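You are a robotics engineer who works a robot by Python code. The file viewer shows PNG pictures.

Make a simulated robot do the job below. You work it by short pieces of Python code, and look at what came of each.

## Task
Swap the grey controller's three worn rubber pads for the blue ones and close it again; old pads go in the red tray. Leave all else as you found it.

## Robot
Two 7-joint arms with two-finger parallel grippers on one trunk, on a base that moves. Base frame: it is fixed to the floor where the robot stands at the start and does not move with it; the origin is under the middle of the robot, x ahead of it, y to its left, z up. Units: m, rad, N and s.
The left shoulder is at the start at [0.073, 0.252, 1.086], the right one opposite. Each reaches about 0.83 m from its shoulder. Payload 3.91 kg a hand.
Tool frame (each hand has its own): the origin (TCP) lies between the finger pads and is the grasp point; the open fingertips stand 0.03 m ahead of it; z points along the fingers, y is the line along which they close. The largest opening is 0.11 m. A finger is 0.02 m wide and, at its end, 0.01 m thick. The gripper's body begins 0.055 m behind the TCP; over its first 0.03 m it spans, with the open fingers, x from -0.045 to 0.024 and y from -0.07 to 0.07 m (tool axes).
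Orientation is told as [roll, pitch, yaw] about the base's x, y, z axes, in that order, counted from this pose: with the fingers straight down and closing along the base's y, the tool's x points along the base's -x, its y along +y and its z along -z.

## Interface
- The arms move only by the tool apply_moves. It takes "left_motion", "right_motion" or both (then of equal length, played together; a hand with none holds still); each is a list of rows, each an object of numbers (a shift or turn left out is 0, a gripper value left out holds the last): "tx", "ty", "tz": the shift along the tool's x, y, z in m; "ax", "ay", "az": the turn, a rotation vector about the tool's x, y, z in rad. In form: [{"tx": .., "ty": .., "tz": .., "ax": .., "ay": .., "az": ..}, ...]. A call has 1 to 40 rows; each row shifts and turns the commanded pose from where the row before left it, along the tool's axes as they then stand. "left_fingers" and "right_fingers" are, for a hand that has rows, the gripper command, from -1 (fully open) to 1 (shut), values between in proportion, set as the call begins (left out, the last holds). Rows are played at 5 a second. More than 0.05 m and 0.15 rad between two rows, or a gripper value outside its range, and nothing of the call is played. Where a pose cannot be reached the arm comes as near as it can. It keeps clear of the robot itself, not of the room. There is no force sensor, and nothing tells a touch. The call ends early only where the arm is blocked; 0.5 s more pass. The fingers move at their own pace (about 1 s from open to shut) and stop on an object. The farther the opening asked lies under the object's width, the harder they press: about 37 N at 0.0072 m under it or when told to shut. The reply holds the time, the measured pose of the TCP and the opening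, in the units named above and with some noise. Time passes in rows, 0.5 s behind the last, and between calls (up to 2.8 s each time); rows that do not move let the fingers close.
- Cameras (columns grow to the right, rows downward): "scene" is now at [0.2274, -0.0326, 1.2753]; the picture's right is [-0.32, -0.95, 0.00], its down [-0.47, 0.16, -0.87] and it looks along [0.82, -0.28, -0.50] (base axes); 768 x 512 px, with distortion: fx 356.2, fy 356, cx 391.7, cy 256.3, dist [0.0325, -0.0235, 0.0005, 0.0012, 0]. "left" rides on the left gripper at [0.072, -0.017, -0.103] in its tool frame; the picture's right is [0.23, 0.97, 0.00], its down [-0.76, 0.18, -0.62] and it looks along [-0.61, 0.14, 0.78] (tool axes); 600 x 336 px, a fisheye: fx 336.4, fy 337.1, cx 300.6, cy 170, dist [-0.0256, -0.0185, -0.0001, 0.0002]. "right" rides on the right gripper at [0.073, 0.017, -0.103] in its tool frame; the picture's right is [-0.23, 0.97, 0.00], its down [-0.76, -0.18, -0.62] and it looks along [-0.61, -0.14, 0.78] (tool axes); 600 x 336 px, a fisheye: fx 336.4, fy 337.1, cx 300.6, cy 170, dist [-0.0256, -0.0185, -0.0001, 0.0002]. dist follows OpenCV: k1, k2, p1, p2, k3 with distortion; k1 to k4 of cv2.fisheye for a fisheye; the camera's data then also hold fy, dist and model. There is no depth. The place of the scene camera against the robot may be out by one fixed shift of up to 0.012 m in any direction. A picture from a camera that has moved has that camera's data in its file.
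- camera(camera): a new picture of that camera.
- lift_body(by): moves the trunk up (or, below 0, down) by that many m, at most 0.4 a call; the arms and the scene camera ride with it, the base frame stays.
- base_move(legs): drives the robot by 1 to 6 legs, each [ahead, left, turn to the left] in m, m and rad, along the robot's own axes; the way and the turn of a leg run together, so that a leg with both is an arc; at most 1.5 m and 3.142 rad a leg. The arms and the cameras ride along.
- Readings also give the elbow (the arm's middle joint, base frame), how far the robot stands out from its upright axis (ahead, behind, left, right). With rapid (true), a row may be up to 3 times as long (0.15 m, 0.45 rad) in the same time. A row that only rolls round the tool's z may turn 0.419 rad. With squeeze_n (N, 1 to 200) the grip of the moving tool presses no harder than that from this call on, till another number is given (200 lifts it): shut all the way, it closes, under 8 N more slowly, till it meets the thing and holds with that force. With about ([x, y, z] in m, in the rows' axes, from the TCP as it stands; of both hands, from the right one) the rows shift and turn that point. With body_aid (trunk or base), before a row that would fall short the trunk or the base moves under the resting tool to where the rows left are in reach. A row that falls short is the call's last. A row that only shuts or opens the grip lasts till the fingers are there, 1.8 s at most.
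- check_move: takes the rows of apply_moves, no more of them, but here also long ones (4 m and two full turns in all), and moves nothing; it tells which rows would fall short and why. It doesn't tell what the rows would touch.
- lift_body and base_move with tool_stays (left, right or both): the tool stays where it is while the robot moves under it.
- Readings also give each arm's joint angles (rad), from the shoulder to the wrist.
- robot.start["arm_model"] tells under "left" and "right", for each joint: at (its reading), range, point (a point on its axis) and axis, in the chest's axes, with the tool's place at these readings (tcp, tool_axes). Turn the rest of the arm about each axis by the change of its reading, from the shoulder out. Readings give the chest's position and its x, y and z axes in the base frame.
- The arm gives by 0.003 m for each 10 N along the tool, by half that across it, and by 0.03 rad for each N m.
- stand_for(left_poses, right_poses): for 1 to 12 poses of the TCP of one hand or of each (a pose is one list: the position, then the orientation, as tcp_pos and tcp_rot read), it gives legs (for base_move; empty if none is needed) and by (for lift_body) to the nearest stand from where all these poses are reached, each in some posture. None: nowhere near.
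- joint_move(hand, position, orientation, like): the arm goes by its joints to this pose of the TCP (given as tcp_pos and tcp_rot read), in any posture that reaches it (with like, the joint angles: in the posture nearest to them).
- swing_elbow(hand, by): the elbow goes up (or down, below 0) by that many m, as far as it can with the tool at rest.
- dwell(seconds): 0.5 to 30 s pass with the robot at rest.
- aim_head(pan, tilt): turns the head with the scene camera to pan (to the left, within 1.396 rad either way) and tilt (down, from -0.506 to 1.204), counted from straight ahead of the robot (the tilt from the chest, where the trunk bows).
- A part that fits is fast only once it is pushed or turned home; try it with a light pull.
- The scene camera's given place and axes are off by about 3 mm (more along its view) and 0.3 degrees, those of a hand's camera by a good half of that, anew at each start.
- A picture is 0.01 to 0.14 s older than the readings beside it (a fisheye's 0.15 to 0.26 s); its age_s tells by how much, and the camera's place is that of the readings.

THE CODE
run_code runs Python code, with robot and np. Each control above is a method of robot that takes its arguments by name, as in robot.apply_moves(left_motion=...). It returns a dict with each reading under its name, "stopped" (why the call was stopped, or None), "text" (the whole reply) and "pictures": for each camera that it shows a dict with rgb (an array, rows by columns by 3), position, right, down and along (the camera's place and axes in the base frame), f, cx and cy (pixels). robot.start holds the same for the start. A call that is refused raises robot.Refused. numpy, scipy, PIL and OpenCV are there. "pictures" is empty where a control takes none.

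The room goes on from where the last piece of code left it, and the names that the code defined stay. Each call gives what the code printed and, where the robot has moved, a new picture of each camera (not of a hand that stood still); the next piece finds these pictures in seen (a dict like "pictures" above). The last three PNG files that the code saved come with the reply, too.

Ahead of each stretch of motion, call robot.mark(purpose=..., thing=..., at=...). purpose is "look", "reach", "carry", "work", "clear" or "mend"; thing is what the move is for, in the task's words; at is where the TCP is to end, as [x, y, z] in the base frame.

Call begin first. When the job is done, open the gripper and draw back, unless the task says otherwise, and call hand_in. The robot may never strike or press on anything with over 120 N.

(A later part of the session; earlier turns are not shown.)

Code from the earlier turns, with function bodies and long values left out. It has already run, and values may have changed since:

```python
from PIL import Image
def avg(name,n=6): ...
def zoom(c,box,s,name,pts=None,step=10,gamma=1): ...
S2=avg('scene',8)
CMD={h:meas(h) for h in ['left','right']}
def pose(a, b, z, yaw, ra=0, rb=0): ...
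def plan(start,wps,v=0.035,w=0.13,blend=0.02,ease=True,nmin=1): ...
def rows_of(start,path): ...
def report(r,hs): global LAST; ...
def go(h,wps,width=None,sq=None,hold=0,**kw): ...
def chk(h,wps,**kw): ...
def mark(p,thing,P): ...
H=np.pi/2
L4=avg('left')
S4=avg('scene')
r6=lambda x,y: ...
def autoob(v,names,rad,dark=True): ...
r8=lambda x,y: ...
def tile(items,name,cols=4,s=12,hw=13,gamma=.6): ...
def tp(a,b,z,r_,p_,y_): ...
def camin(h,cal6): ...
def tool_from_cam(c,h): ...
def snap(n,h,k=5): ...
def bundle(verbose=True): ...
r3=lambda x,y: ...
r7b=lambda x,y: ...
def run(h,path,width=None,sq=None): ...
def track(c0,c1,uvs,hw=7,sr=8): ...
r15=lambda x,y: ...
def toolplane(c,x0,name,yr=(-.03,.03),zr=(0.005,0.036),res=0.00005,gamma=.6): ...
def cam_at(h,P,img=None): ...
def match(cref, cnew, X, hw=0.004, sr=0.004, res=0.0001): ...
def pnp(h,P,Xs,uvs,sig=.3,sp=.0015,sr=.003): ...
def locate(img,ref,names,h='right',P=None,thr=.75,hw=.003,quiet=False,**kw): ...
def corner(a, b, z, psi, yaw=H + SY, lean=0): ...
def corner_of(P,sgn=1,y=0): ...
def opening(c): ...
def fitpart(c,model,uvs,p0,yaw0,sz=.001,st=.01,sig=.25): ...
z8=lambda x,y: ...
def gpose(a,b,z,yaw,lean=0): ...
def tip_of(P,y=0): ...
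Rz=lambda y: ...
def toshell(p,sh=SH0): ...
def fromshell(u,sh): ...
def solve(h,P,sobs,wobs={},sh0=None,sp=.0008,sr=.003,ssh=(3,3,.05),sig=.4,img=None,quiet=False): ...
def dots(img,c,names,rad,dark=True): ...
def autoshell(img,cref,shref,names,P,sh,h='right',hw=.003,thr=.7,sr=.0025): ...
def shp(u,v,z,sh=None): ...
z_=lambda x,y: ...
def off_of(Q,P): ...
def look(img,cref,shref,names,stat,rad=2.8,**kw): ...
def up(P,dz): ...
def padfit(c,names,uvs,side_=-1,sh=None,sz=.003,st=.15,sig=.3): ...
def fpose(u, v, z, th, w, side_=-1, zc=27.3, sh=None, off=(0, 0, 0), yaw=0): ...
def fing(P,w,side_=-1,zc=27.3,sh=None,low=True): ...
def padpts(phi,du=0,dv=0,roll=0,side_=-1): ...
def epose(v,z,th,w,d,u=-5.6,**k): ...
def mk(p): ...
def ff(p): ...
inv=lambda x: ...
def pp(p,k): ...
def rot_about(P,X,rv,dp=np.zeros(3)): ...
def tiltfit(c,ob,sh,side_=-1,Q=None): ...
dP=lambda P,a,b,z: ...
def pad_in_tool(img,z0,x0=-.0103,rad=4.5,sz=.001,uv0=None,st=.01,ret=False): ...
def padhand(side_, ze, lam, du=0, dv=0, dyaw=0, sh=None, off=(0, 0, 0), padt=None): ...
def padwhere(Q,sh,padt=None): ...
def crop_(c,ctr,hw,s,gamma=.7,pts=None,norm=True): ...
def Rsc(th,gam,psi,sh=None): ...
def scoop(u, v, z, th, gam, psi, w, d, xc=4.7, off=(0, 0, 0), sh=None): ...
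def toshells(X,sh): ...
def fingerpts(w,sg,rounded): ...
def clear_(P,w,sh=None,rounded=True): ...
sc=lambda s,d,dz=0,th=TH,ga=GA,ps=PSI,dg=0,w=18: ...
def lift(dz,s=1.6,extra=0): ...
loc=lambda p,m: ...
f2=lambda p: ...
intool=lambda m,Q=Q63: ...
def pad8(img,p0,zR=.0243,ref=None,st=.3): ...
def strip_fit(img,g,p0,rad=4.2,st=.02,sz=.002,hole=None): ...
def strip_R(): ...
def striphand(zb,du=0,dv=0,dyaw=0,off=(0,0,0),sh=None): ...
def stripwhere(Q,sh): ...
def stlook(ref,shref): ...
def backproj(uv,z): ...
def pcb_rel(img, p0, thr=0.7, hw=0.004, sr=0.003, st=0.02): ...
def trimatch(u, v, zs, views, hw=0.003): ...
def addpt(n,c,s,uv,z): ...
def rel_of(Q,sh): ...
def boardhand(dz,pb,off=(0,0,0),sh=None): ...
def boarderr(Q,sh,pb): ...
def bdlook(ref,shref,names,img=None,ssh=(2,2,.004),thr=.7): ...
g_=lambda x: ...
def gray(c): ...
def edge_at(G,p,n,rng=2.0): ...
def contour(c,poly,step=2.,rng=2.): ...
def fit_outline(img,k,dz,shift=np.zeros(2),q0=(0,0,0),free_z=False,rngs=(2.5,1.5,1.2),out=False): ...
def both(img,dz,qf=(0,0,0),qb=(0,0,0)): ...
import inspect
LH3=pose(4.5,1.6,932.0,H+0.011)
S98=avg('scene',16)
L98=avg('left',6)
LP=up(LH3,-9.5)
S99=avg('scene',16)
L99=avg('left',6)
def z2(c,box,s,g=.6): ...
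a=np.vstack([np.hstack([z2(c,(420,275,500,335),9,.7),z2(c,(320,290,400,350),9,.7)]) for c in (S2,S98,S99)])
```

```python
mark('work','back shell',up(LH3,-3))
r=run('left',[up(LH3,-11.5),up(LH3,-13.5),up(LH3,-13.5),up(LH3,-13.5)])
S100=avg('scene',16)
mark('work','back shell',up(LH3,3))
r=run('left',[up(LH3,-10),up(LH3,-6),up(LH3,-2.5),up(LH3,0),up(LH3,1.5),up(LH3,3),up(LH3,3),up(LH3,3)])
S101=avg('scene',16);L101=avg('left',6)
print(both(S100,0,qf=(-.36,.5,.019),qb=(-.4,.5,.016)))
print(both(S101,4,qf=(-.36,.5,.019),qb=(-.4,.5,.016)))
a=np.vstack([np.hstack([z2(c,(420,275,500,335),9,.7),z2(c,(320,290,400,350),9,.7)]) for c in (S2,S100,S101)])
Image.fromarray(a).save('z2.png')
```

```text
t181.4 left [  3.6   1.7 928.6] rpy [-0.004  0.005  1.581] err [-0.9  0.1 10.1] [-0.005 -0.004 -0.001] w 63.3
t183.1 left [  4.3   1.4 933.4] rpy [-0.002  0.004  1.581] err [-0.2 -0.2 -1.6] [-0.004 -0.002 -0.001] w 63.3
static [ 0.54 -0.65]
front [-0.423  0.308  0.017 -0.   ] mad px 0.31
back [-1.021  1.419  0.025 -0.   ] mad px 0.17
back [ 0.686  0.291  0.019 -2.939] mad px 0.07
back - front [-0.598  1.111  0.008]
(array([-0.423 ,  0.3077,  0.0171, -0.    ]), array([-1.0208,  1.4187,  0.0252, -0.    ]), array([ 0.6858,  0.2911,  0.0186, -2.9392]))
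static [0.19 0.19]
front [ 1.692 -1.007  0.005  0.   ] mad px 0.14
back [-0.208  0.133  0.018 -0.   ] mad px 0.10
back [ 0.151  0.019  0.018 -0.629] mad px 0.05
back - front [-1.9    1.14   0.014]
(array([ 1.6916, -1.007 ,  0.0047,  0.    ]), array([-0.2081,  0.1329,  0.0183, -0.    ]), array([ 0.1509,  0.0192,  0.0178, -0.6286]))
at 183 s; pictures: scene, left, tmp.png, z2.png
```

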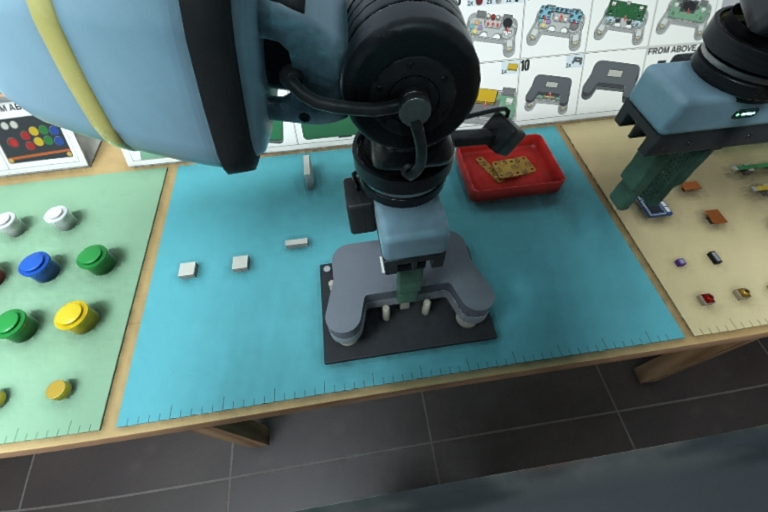

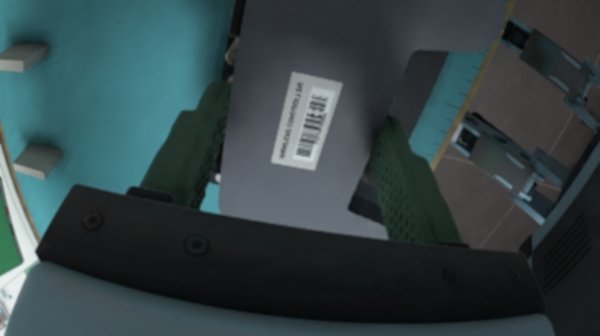

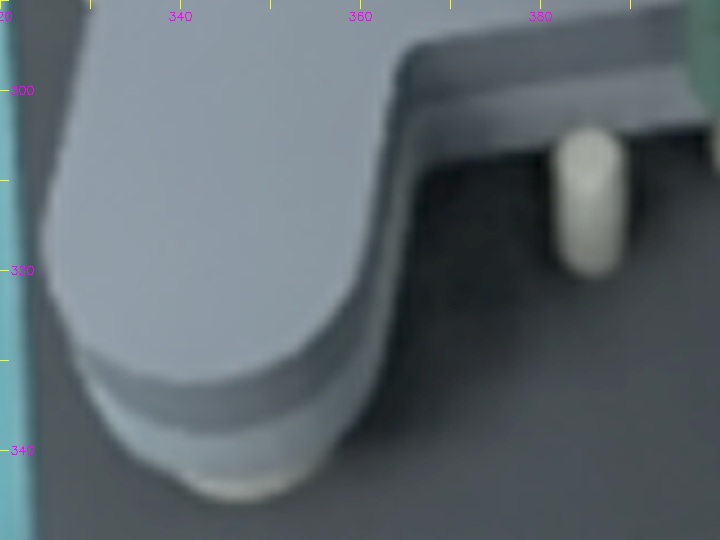

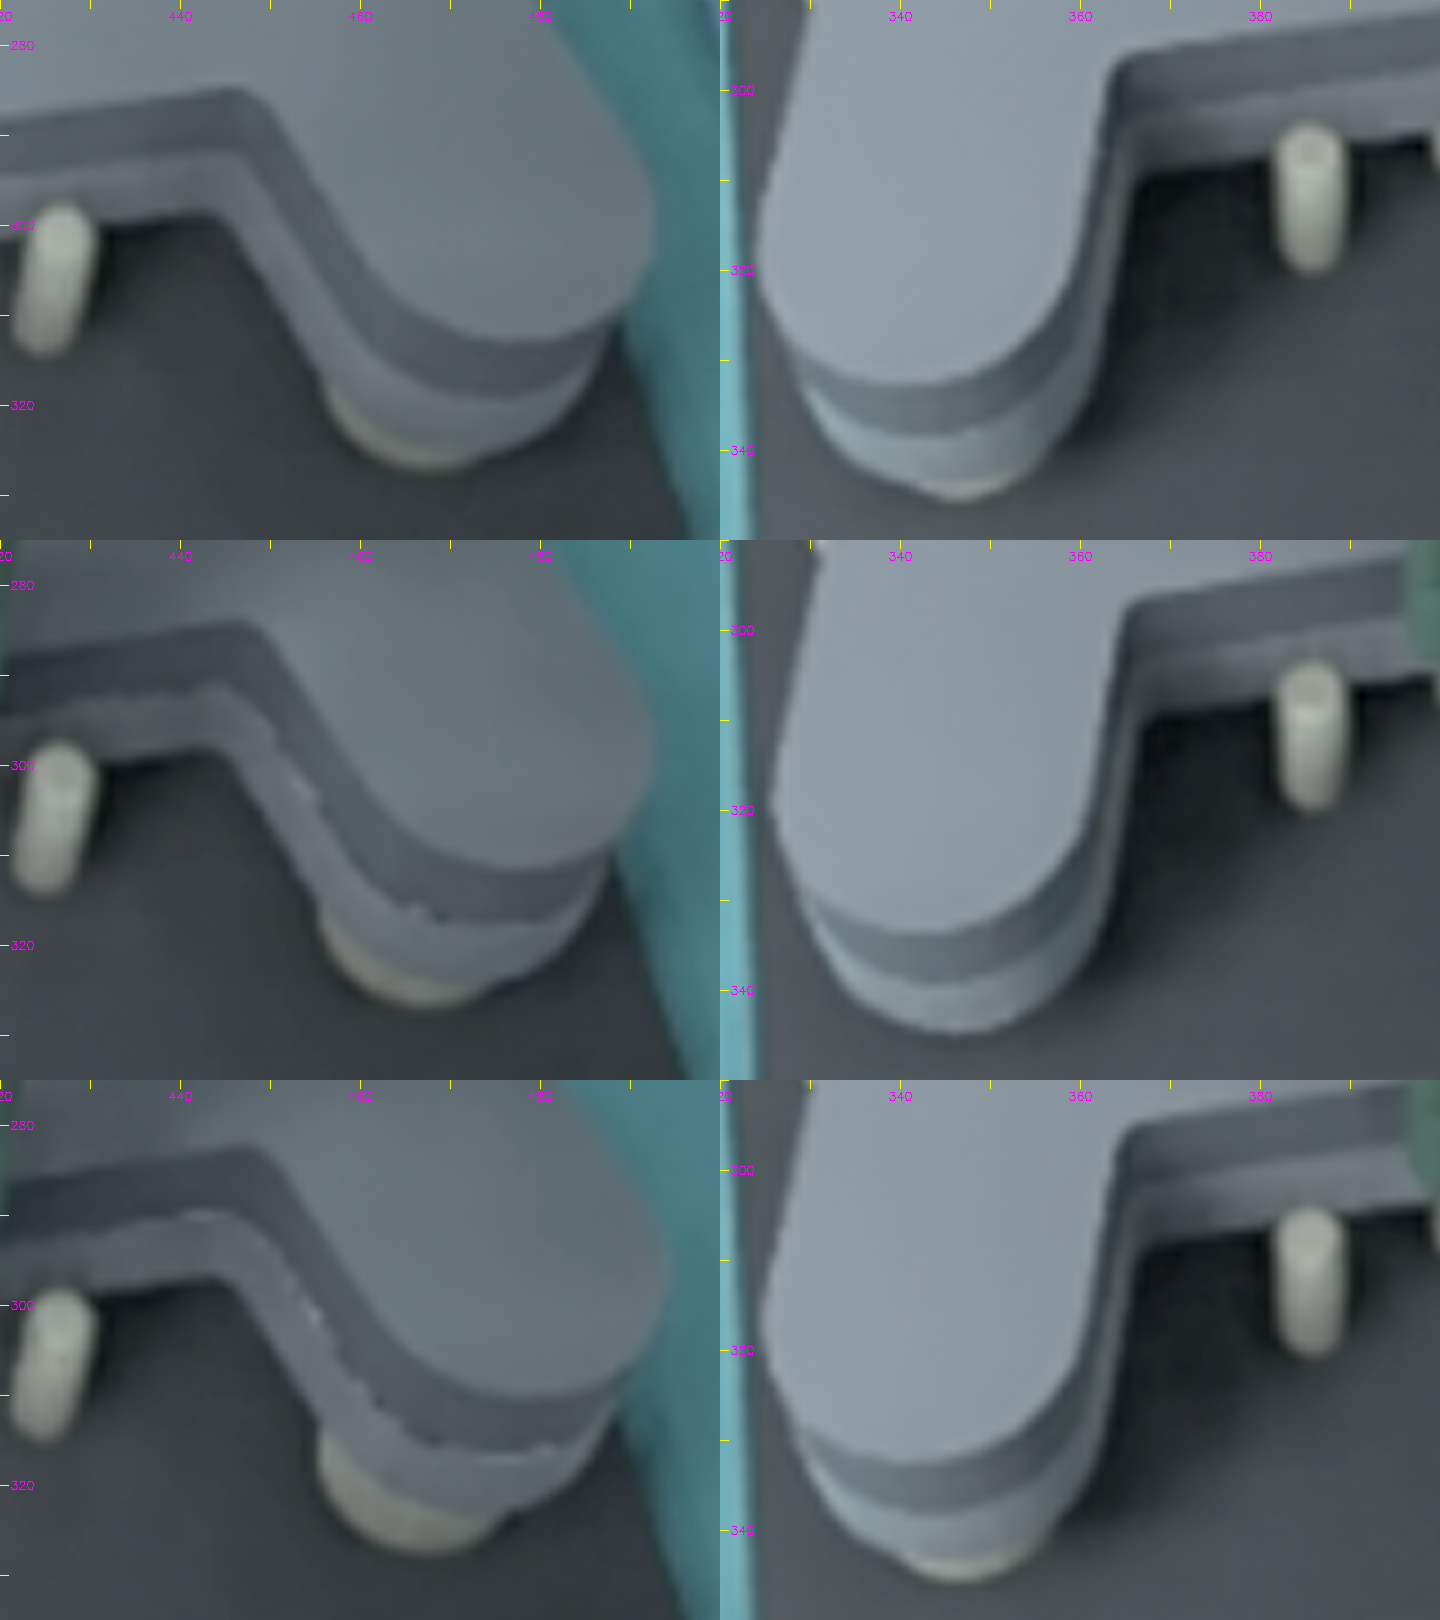

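```python
for nm,c in (('S4',S4),('S101',S101)):
    sft=fit_outline(c,'static',0)
    print(nm,sft)
    f=fit_outline(c,'front',3.5,sft,(0,0,0.01));b=fit_outline(c,'back',3.5,sft,(0,0,0.01))
    print('b-f',(b-f).round(3))
a=np.vstack([np.hstack([z2(c,(420,275,500,335),9,.7),z2(c,(320,290,400,350),9,.7)]) for c in (S4,S101)])
Image.fromarray(a).save('z2.png')
```

```text
S4 [0.0037 0.0146]
front [ 0.264  0.182  0.001 -0.   ] mad px 0.10
back [ 0.306  0.187  0.001 -0.   ] mad px 0.06
b-f [ 0.042  0.004 -0.     0.   ]
S101 [0.1934 0.1865]
front [ 0.074 -0.061  0.01  -0.   ] mad px 0.07
back [ 0.078  0.037  0.018 -0.   ] mad px 0.06
b-f [ 0.004  0.097  0.007 -0.   ]
at 183 s; pictures: tmp.png, z2.png
```

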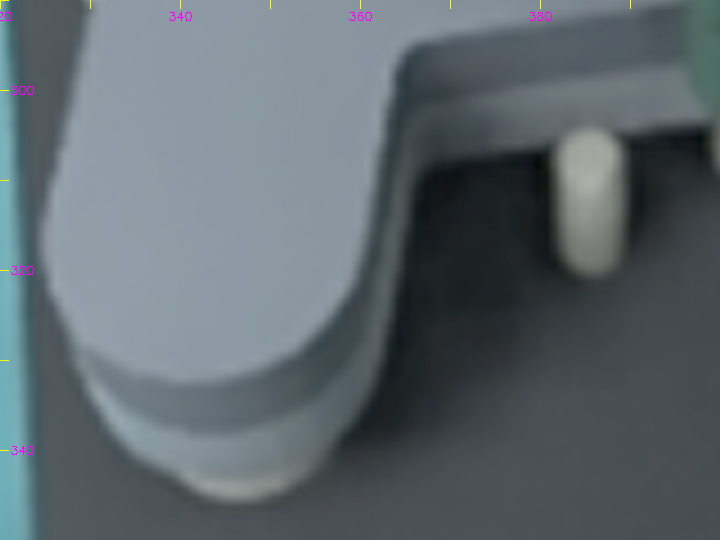

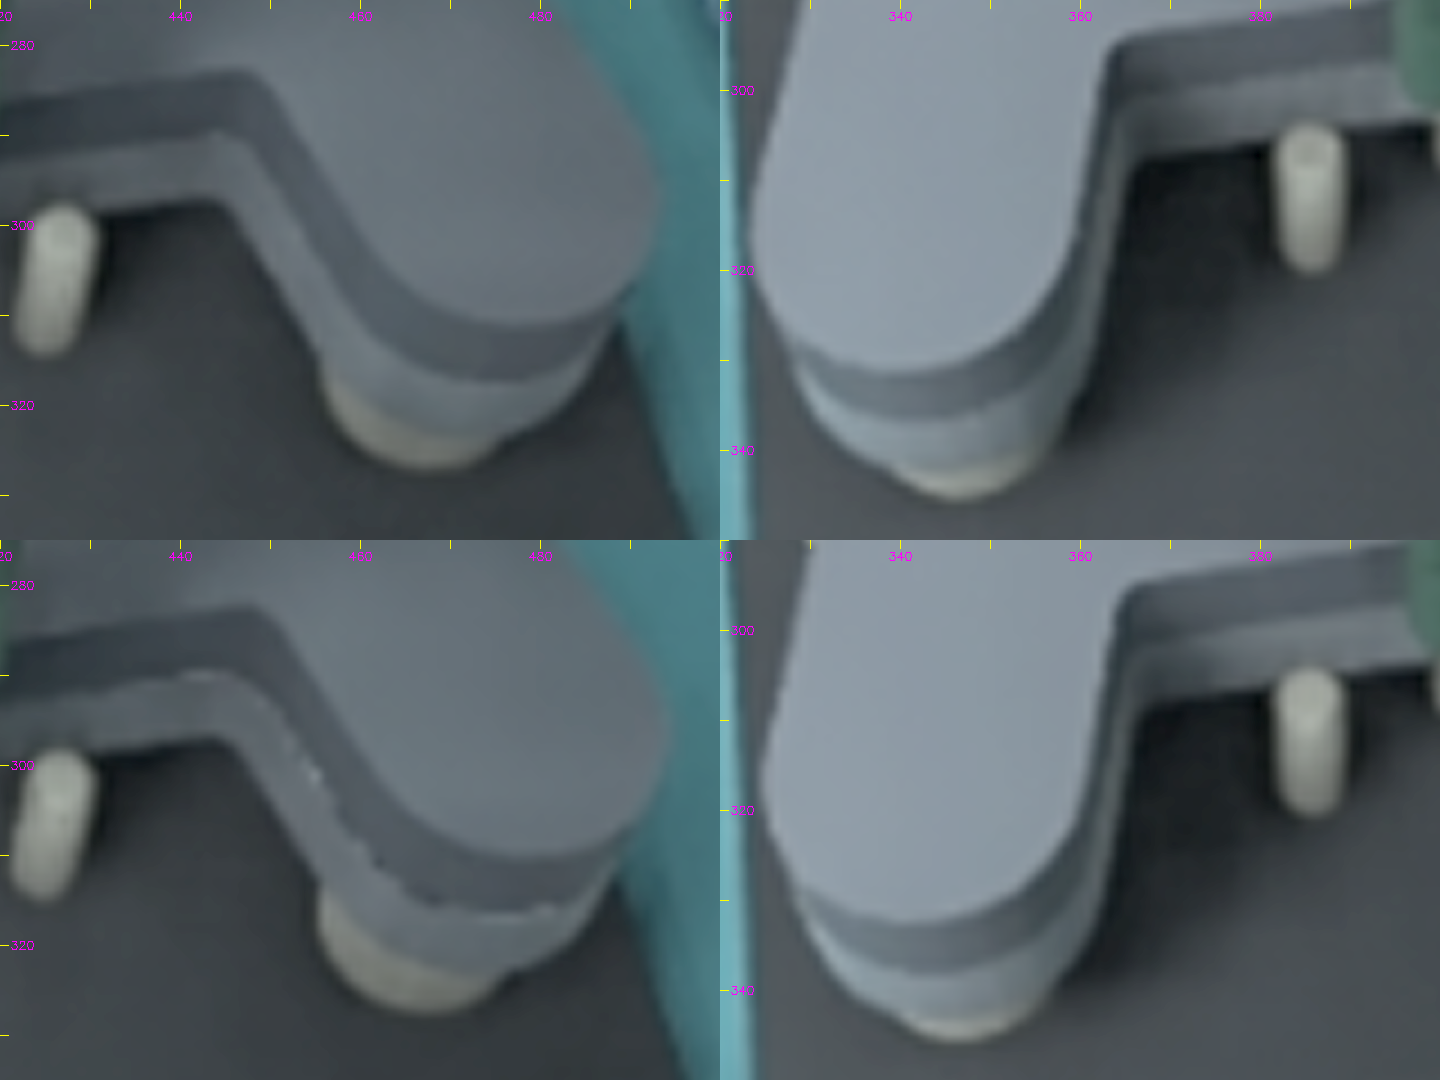

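```python
LS=pose(4.2,1.8,929.3,H+0.000)
mark('carry','grey controller',LS)
r=run('left',[pose(4.3,1.7,932.5,H+0.003),pose(4.2,1.8,930.5,H),LS])
LEND=pose(10,170,1030,H)
mark('clear','grey controller',LEND)
r=run('left',[LS,LS],width=80)
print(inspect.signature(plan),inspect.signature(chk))
```

```text
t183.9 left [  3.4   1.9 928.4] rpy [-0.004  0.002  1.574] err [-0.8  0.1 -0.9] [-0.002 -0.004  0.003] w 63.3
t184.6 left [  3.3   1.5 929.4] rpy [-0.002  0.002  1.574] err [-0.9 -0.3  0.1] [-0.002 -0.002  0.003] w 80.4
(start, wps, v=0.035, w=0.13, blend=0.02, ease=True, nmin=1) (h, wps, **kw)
at 185 s; pictures: scene, left
```

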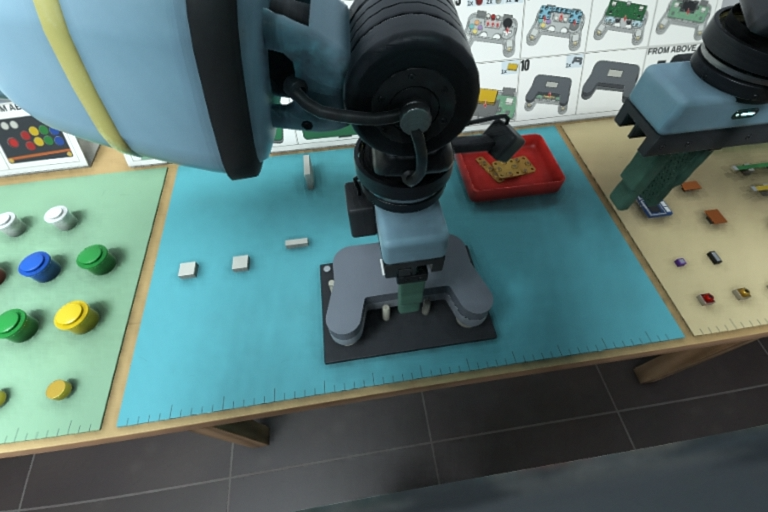

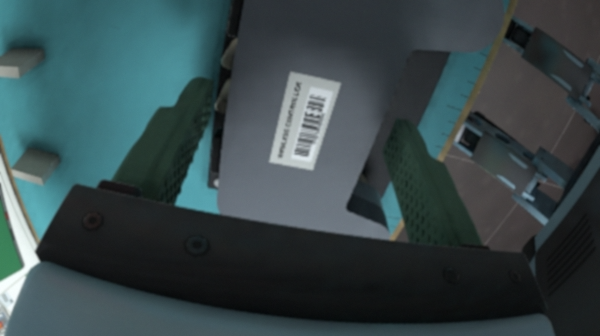

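```python
LEND=pose(0,190,1020,H)
wps=[up(LS,55),LEND]
print(chk('left',wps))
```

```text
every row is in reach
None
at 185 s; pictures: scene
```

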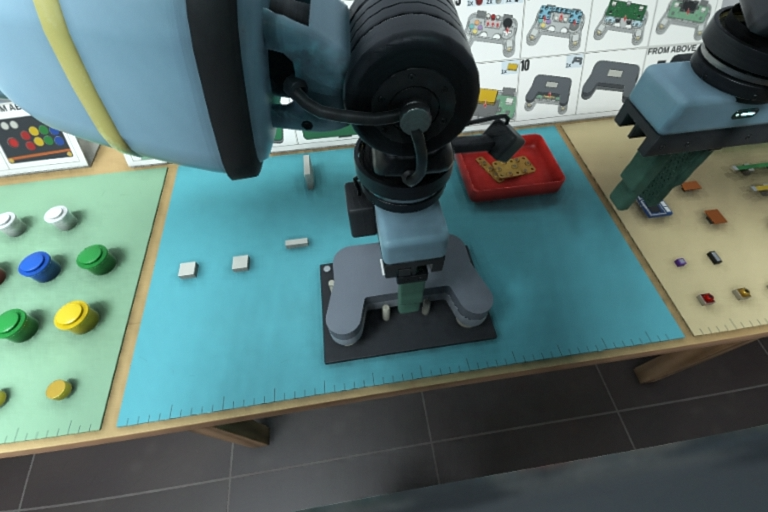

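```python
mark('clear','grey controller',LEND)
path=plan(CMD['left'],wps)
rowsL=rows_of(CMD['left'],path)
r=robot.apply_moves(left_motion=rowsL,right_motion=[{'tx':0.}]*len(rowsL),right_fingers=-1)
CMD['left']=path[-1];report(r,['left','right'])
S102=avg('scene',16)
print(both(S102,0,qf=(0,0,.005),qb=(0,0,.005)))
a=np.vstack([z2(c,(300,220,520,370),5.5,.7) for c in (S2,S102)])
Image.fromarray(a).save('z2.png')
zoom(S102,(440,120,580,215),8,'z1.png',gamma=.8)
```

```text
t186.9 left [  -1.9  189.9 1019.6] rpy [-0.002  0.003  1.572] err [-1.9 -0.1 -0.4] [-0.003 -0.002  0.001] w 80.4
t186.9 right [  13.4 -235.4  984.3] rpy [ 0.003 -0.001 -0.   ] err [-1.6 -0.4 -0.7] [ 0.003 -0.001  0.   ] w 109.2
static [-0.01 -0.1 ]
front [-0.462 -0.441 -0.     0.   ] mad px 0.04
back [-0.508 -0.352  0.007  0.   ] mad px 0.05
back [-0.53  -0.343  0.007  0.037] mad px 0.04
back - front [-0.046  0.09   0.007]
(array([-0.4618, -0.4413, -0.0003,  0.    ]), array([-0.508 , -0.3516,  0.0067,  0.    ]), array([-0.5296, -0.3435,  0.0068,  0.0374]))
at 187 s; pictures: scene, right, left, tmp.png, z2.png, z1.png
```

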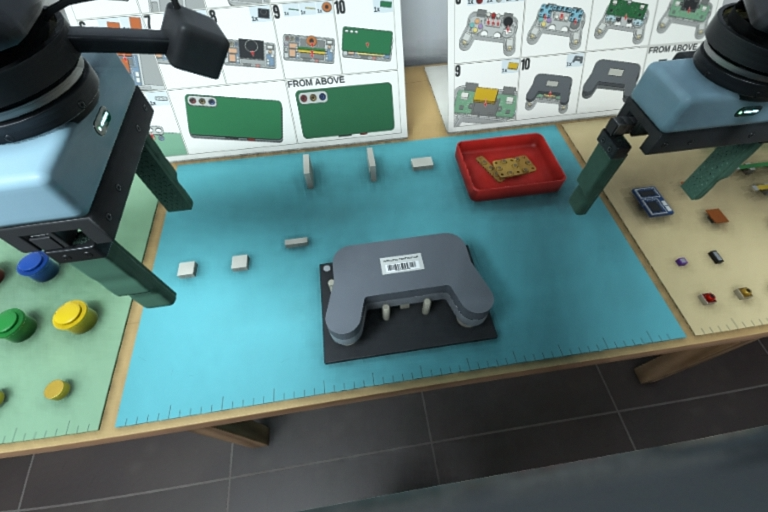

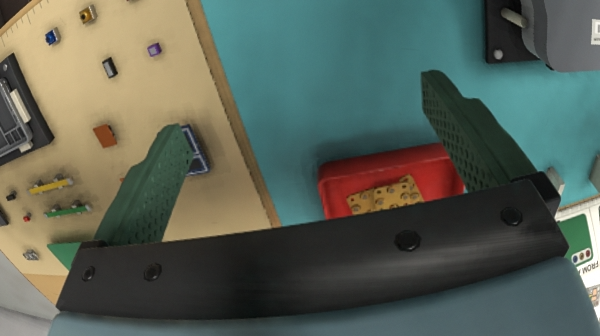

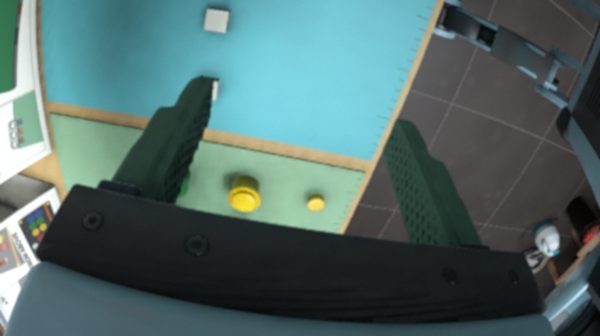

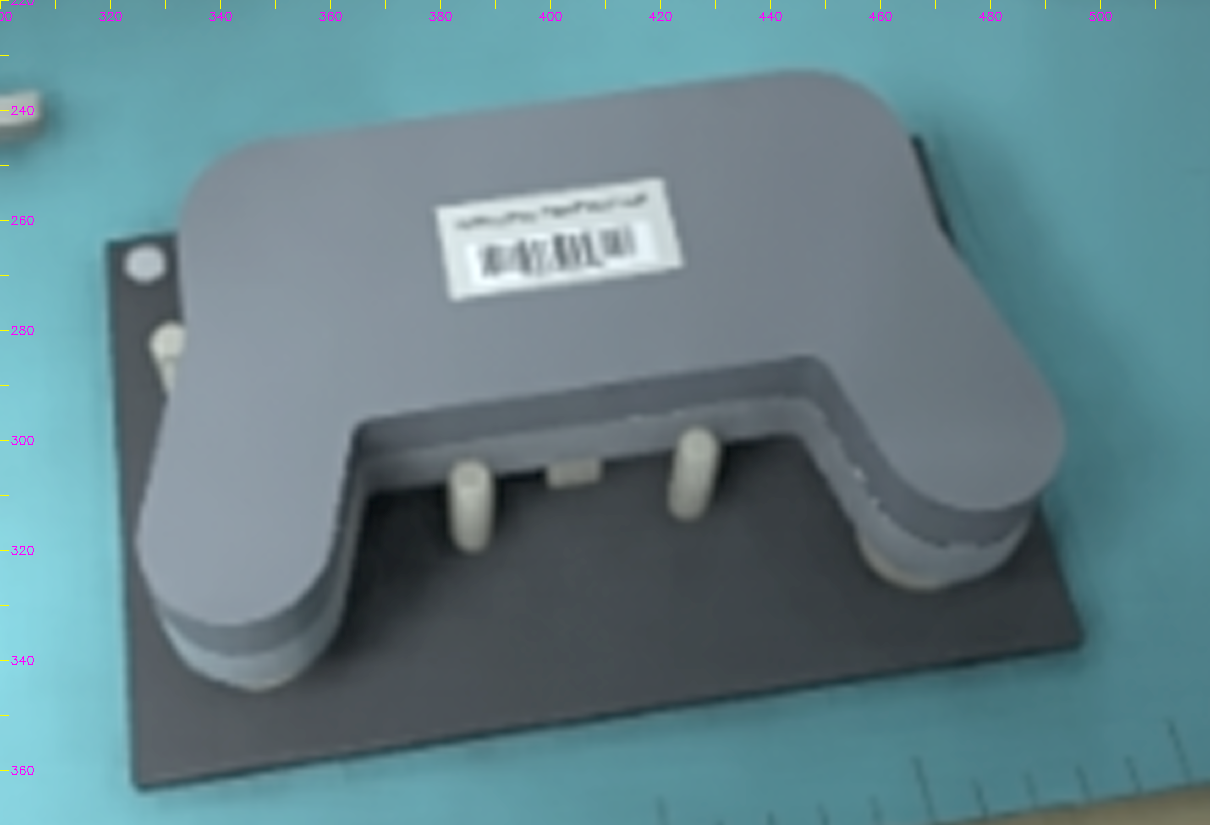

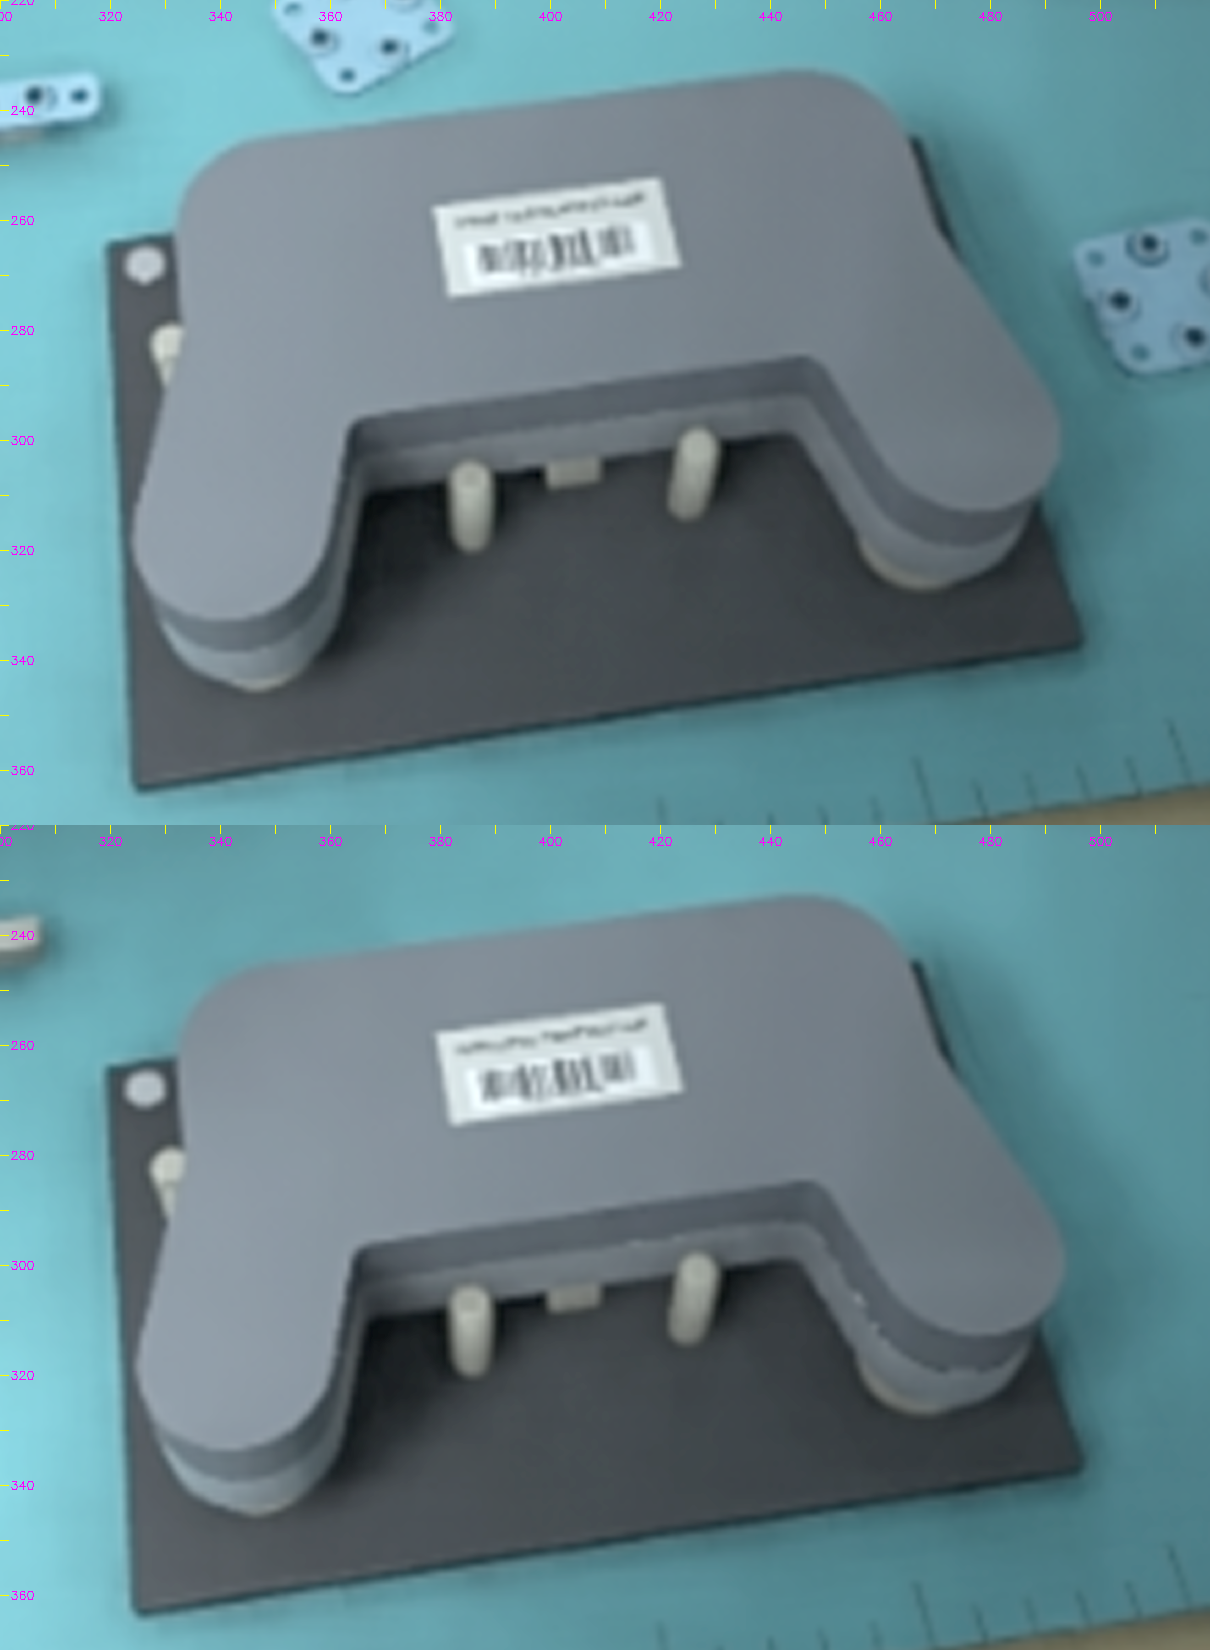

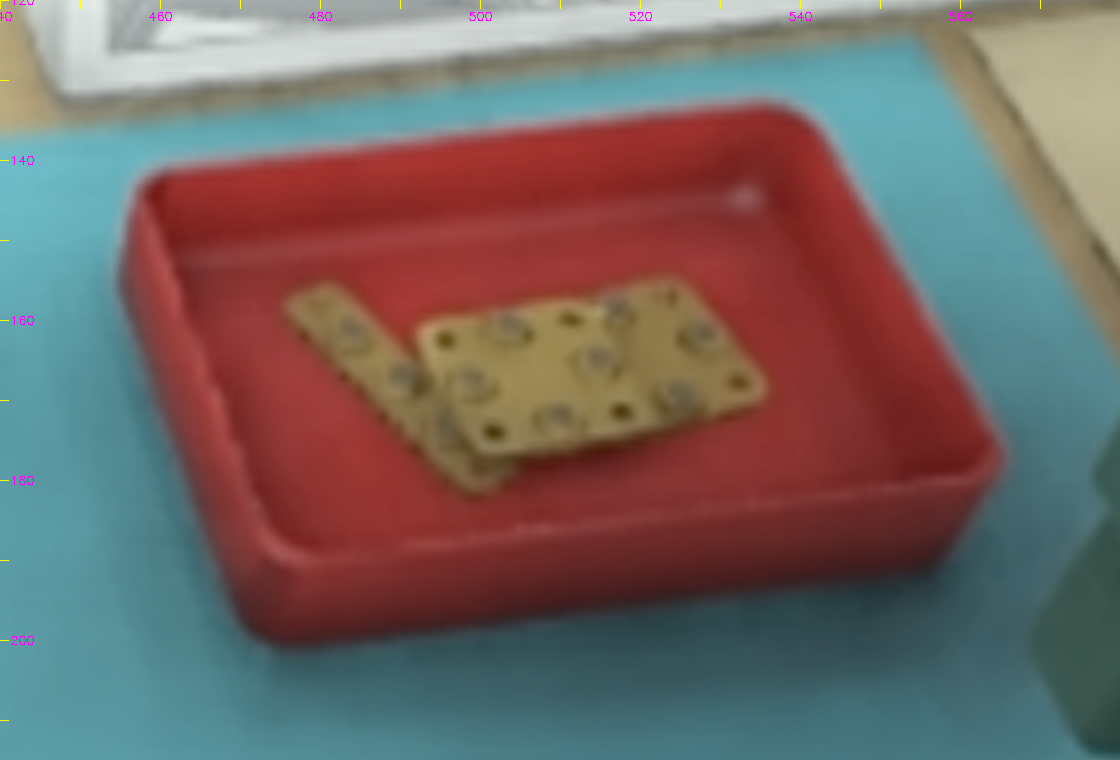

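```python
Image.fromarray(np.vstack([S2['rgb'],S102['rgb']])).resize((1152,1536),Image.BICUBIC).save('z1.png')
```

```text
at 187 s; pictures: z1.png
```

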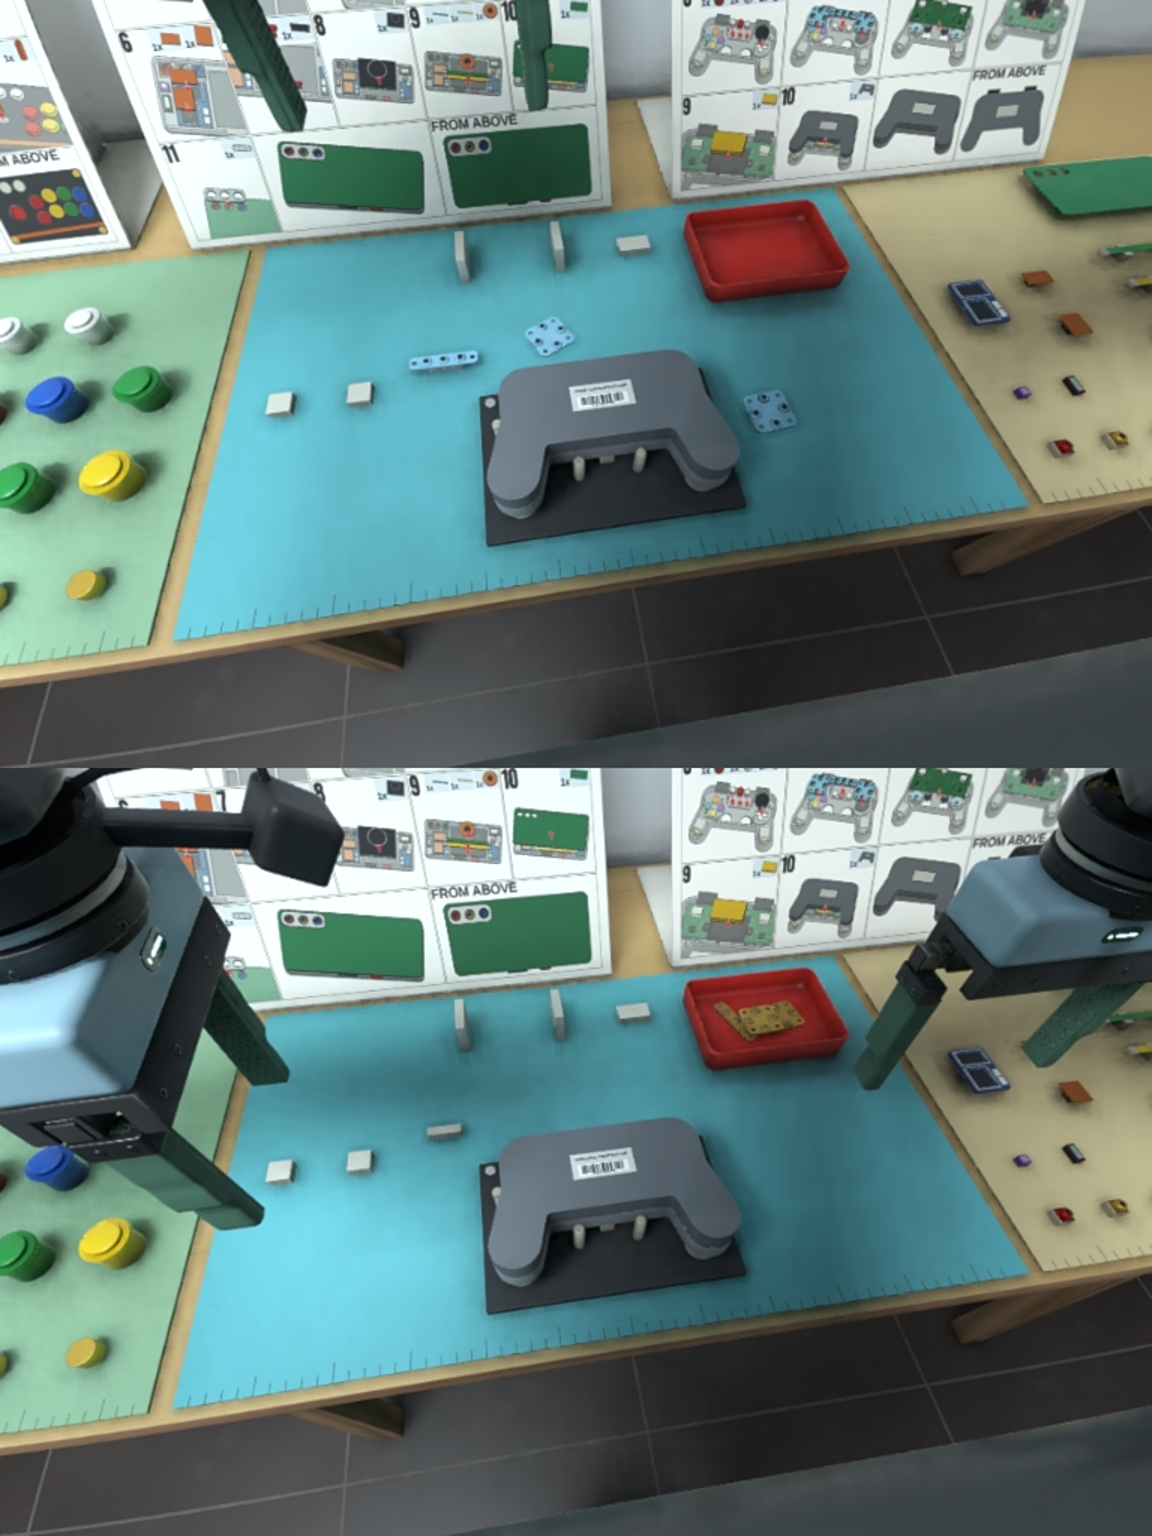

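Request:
hand_in()

```text
Handed in.
```

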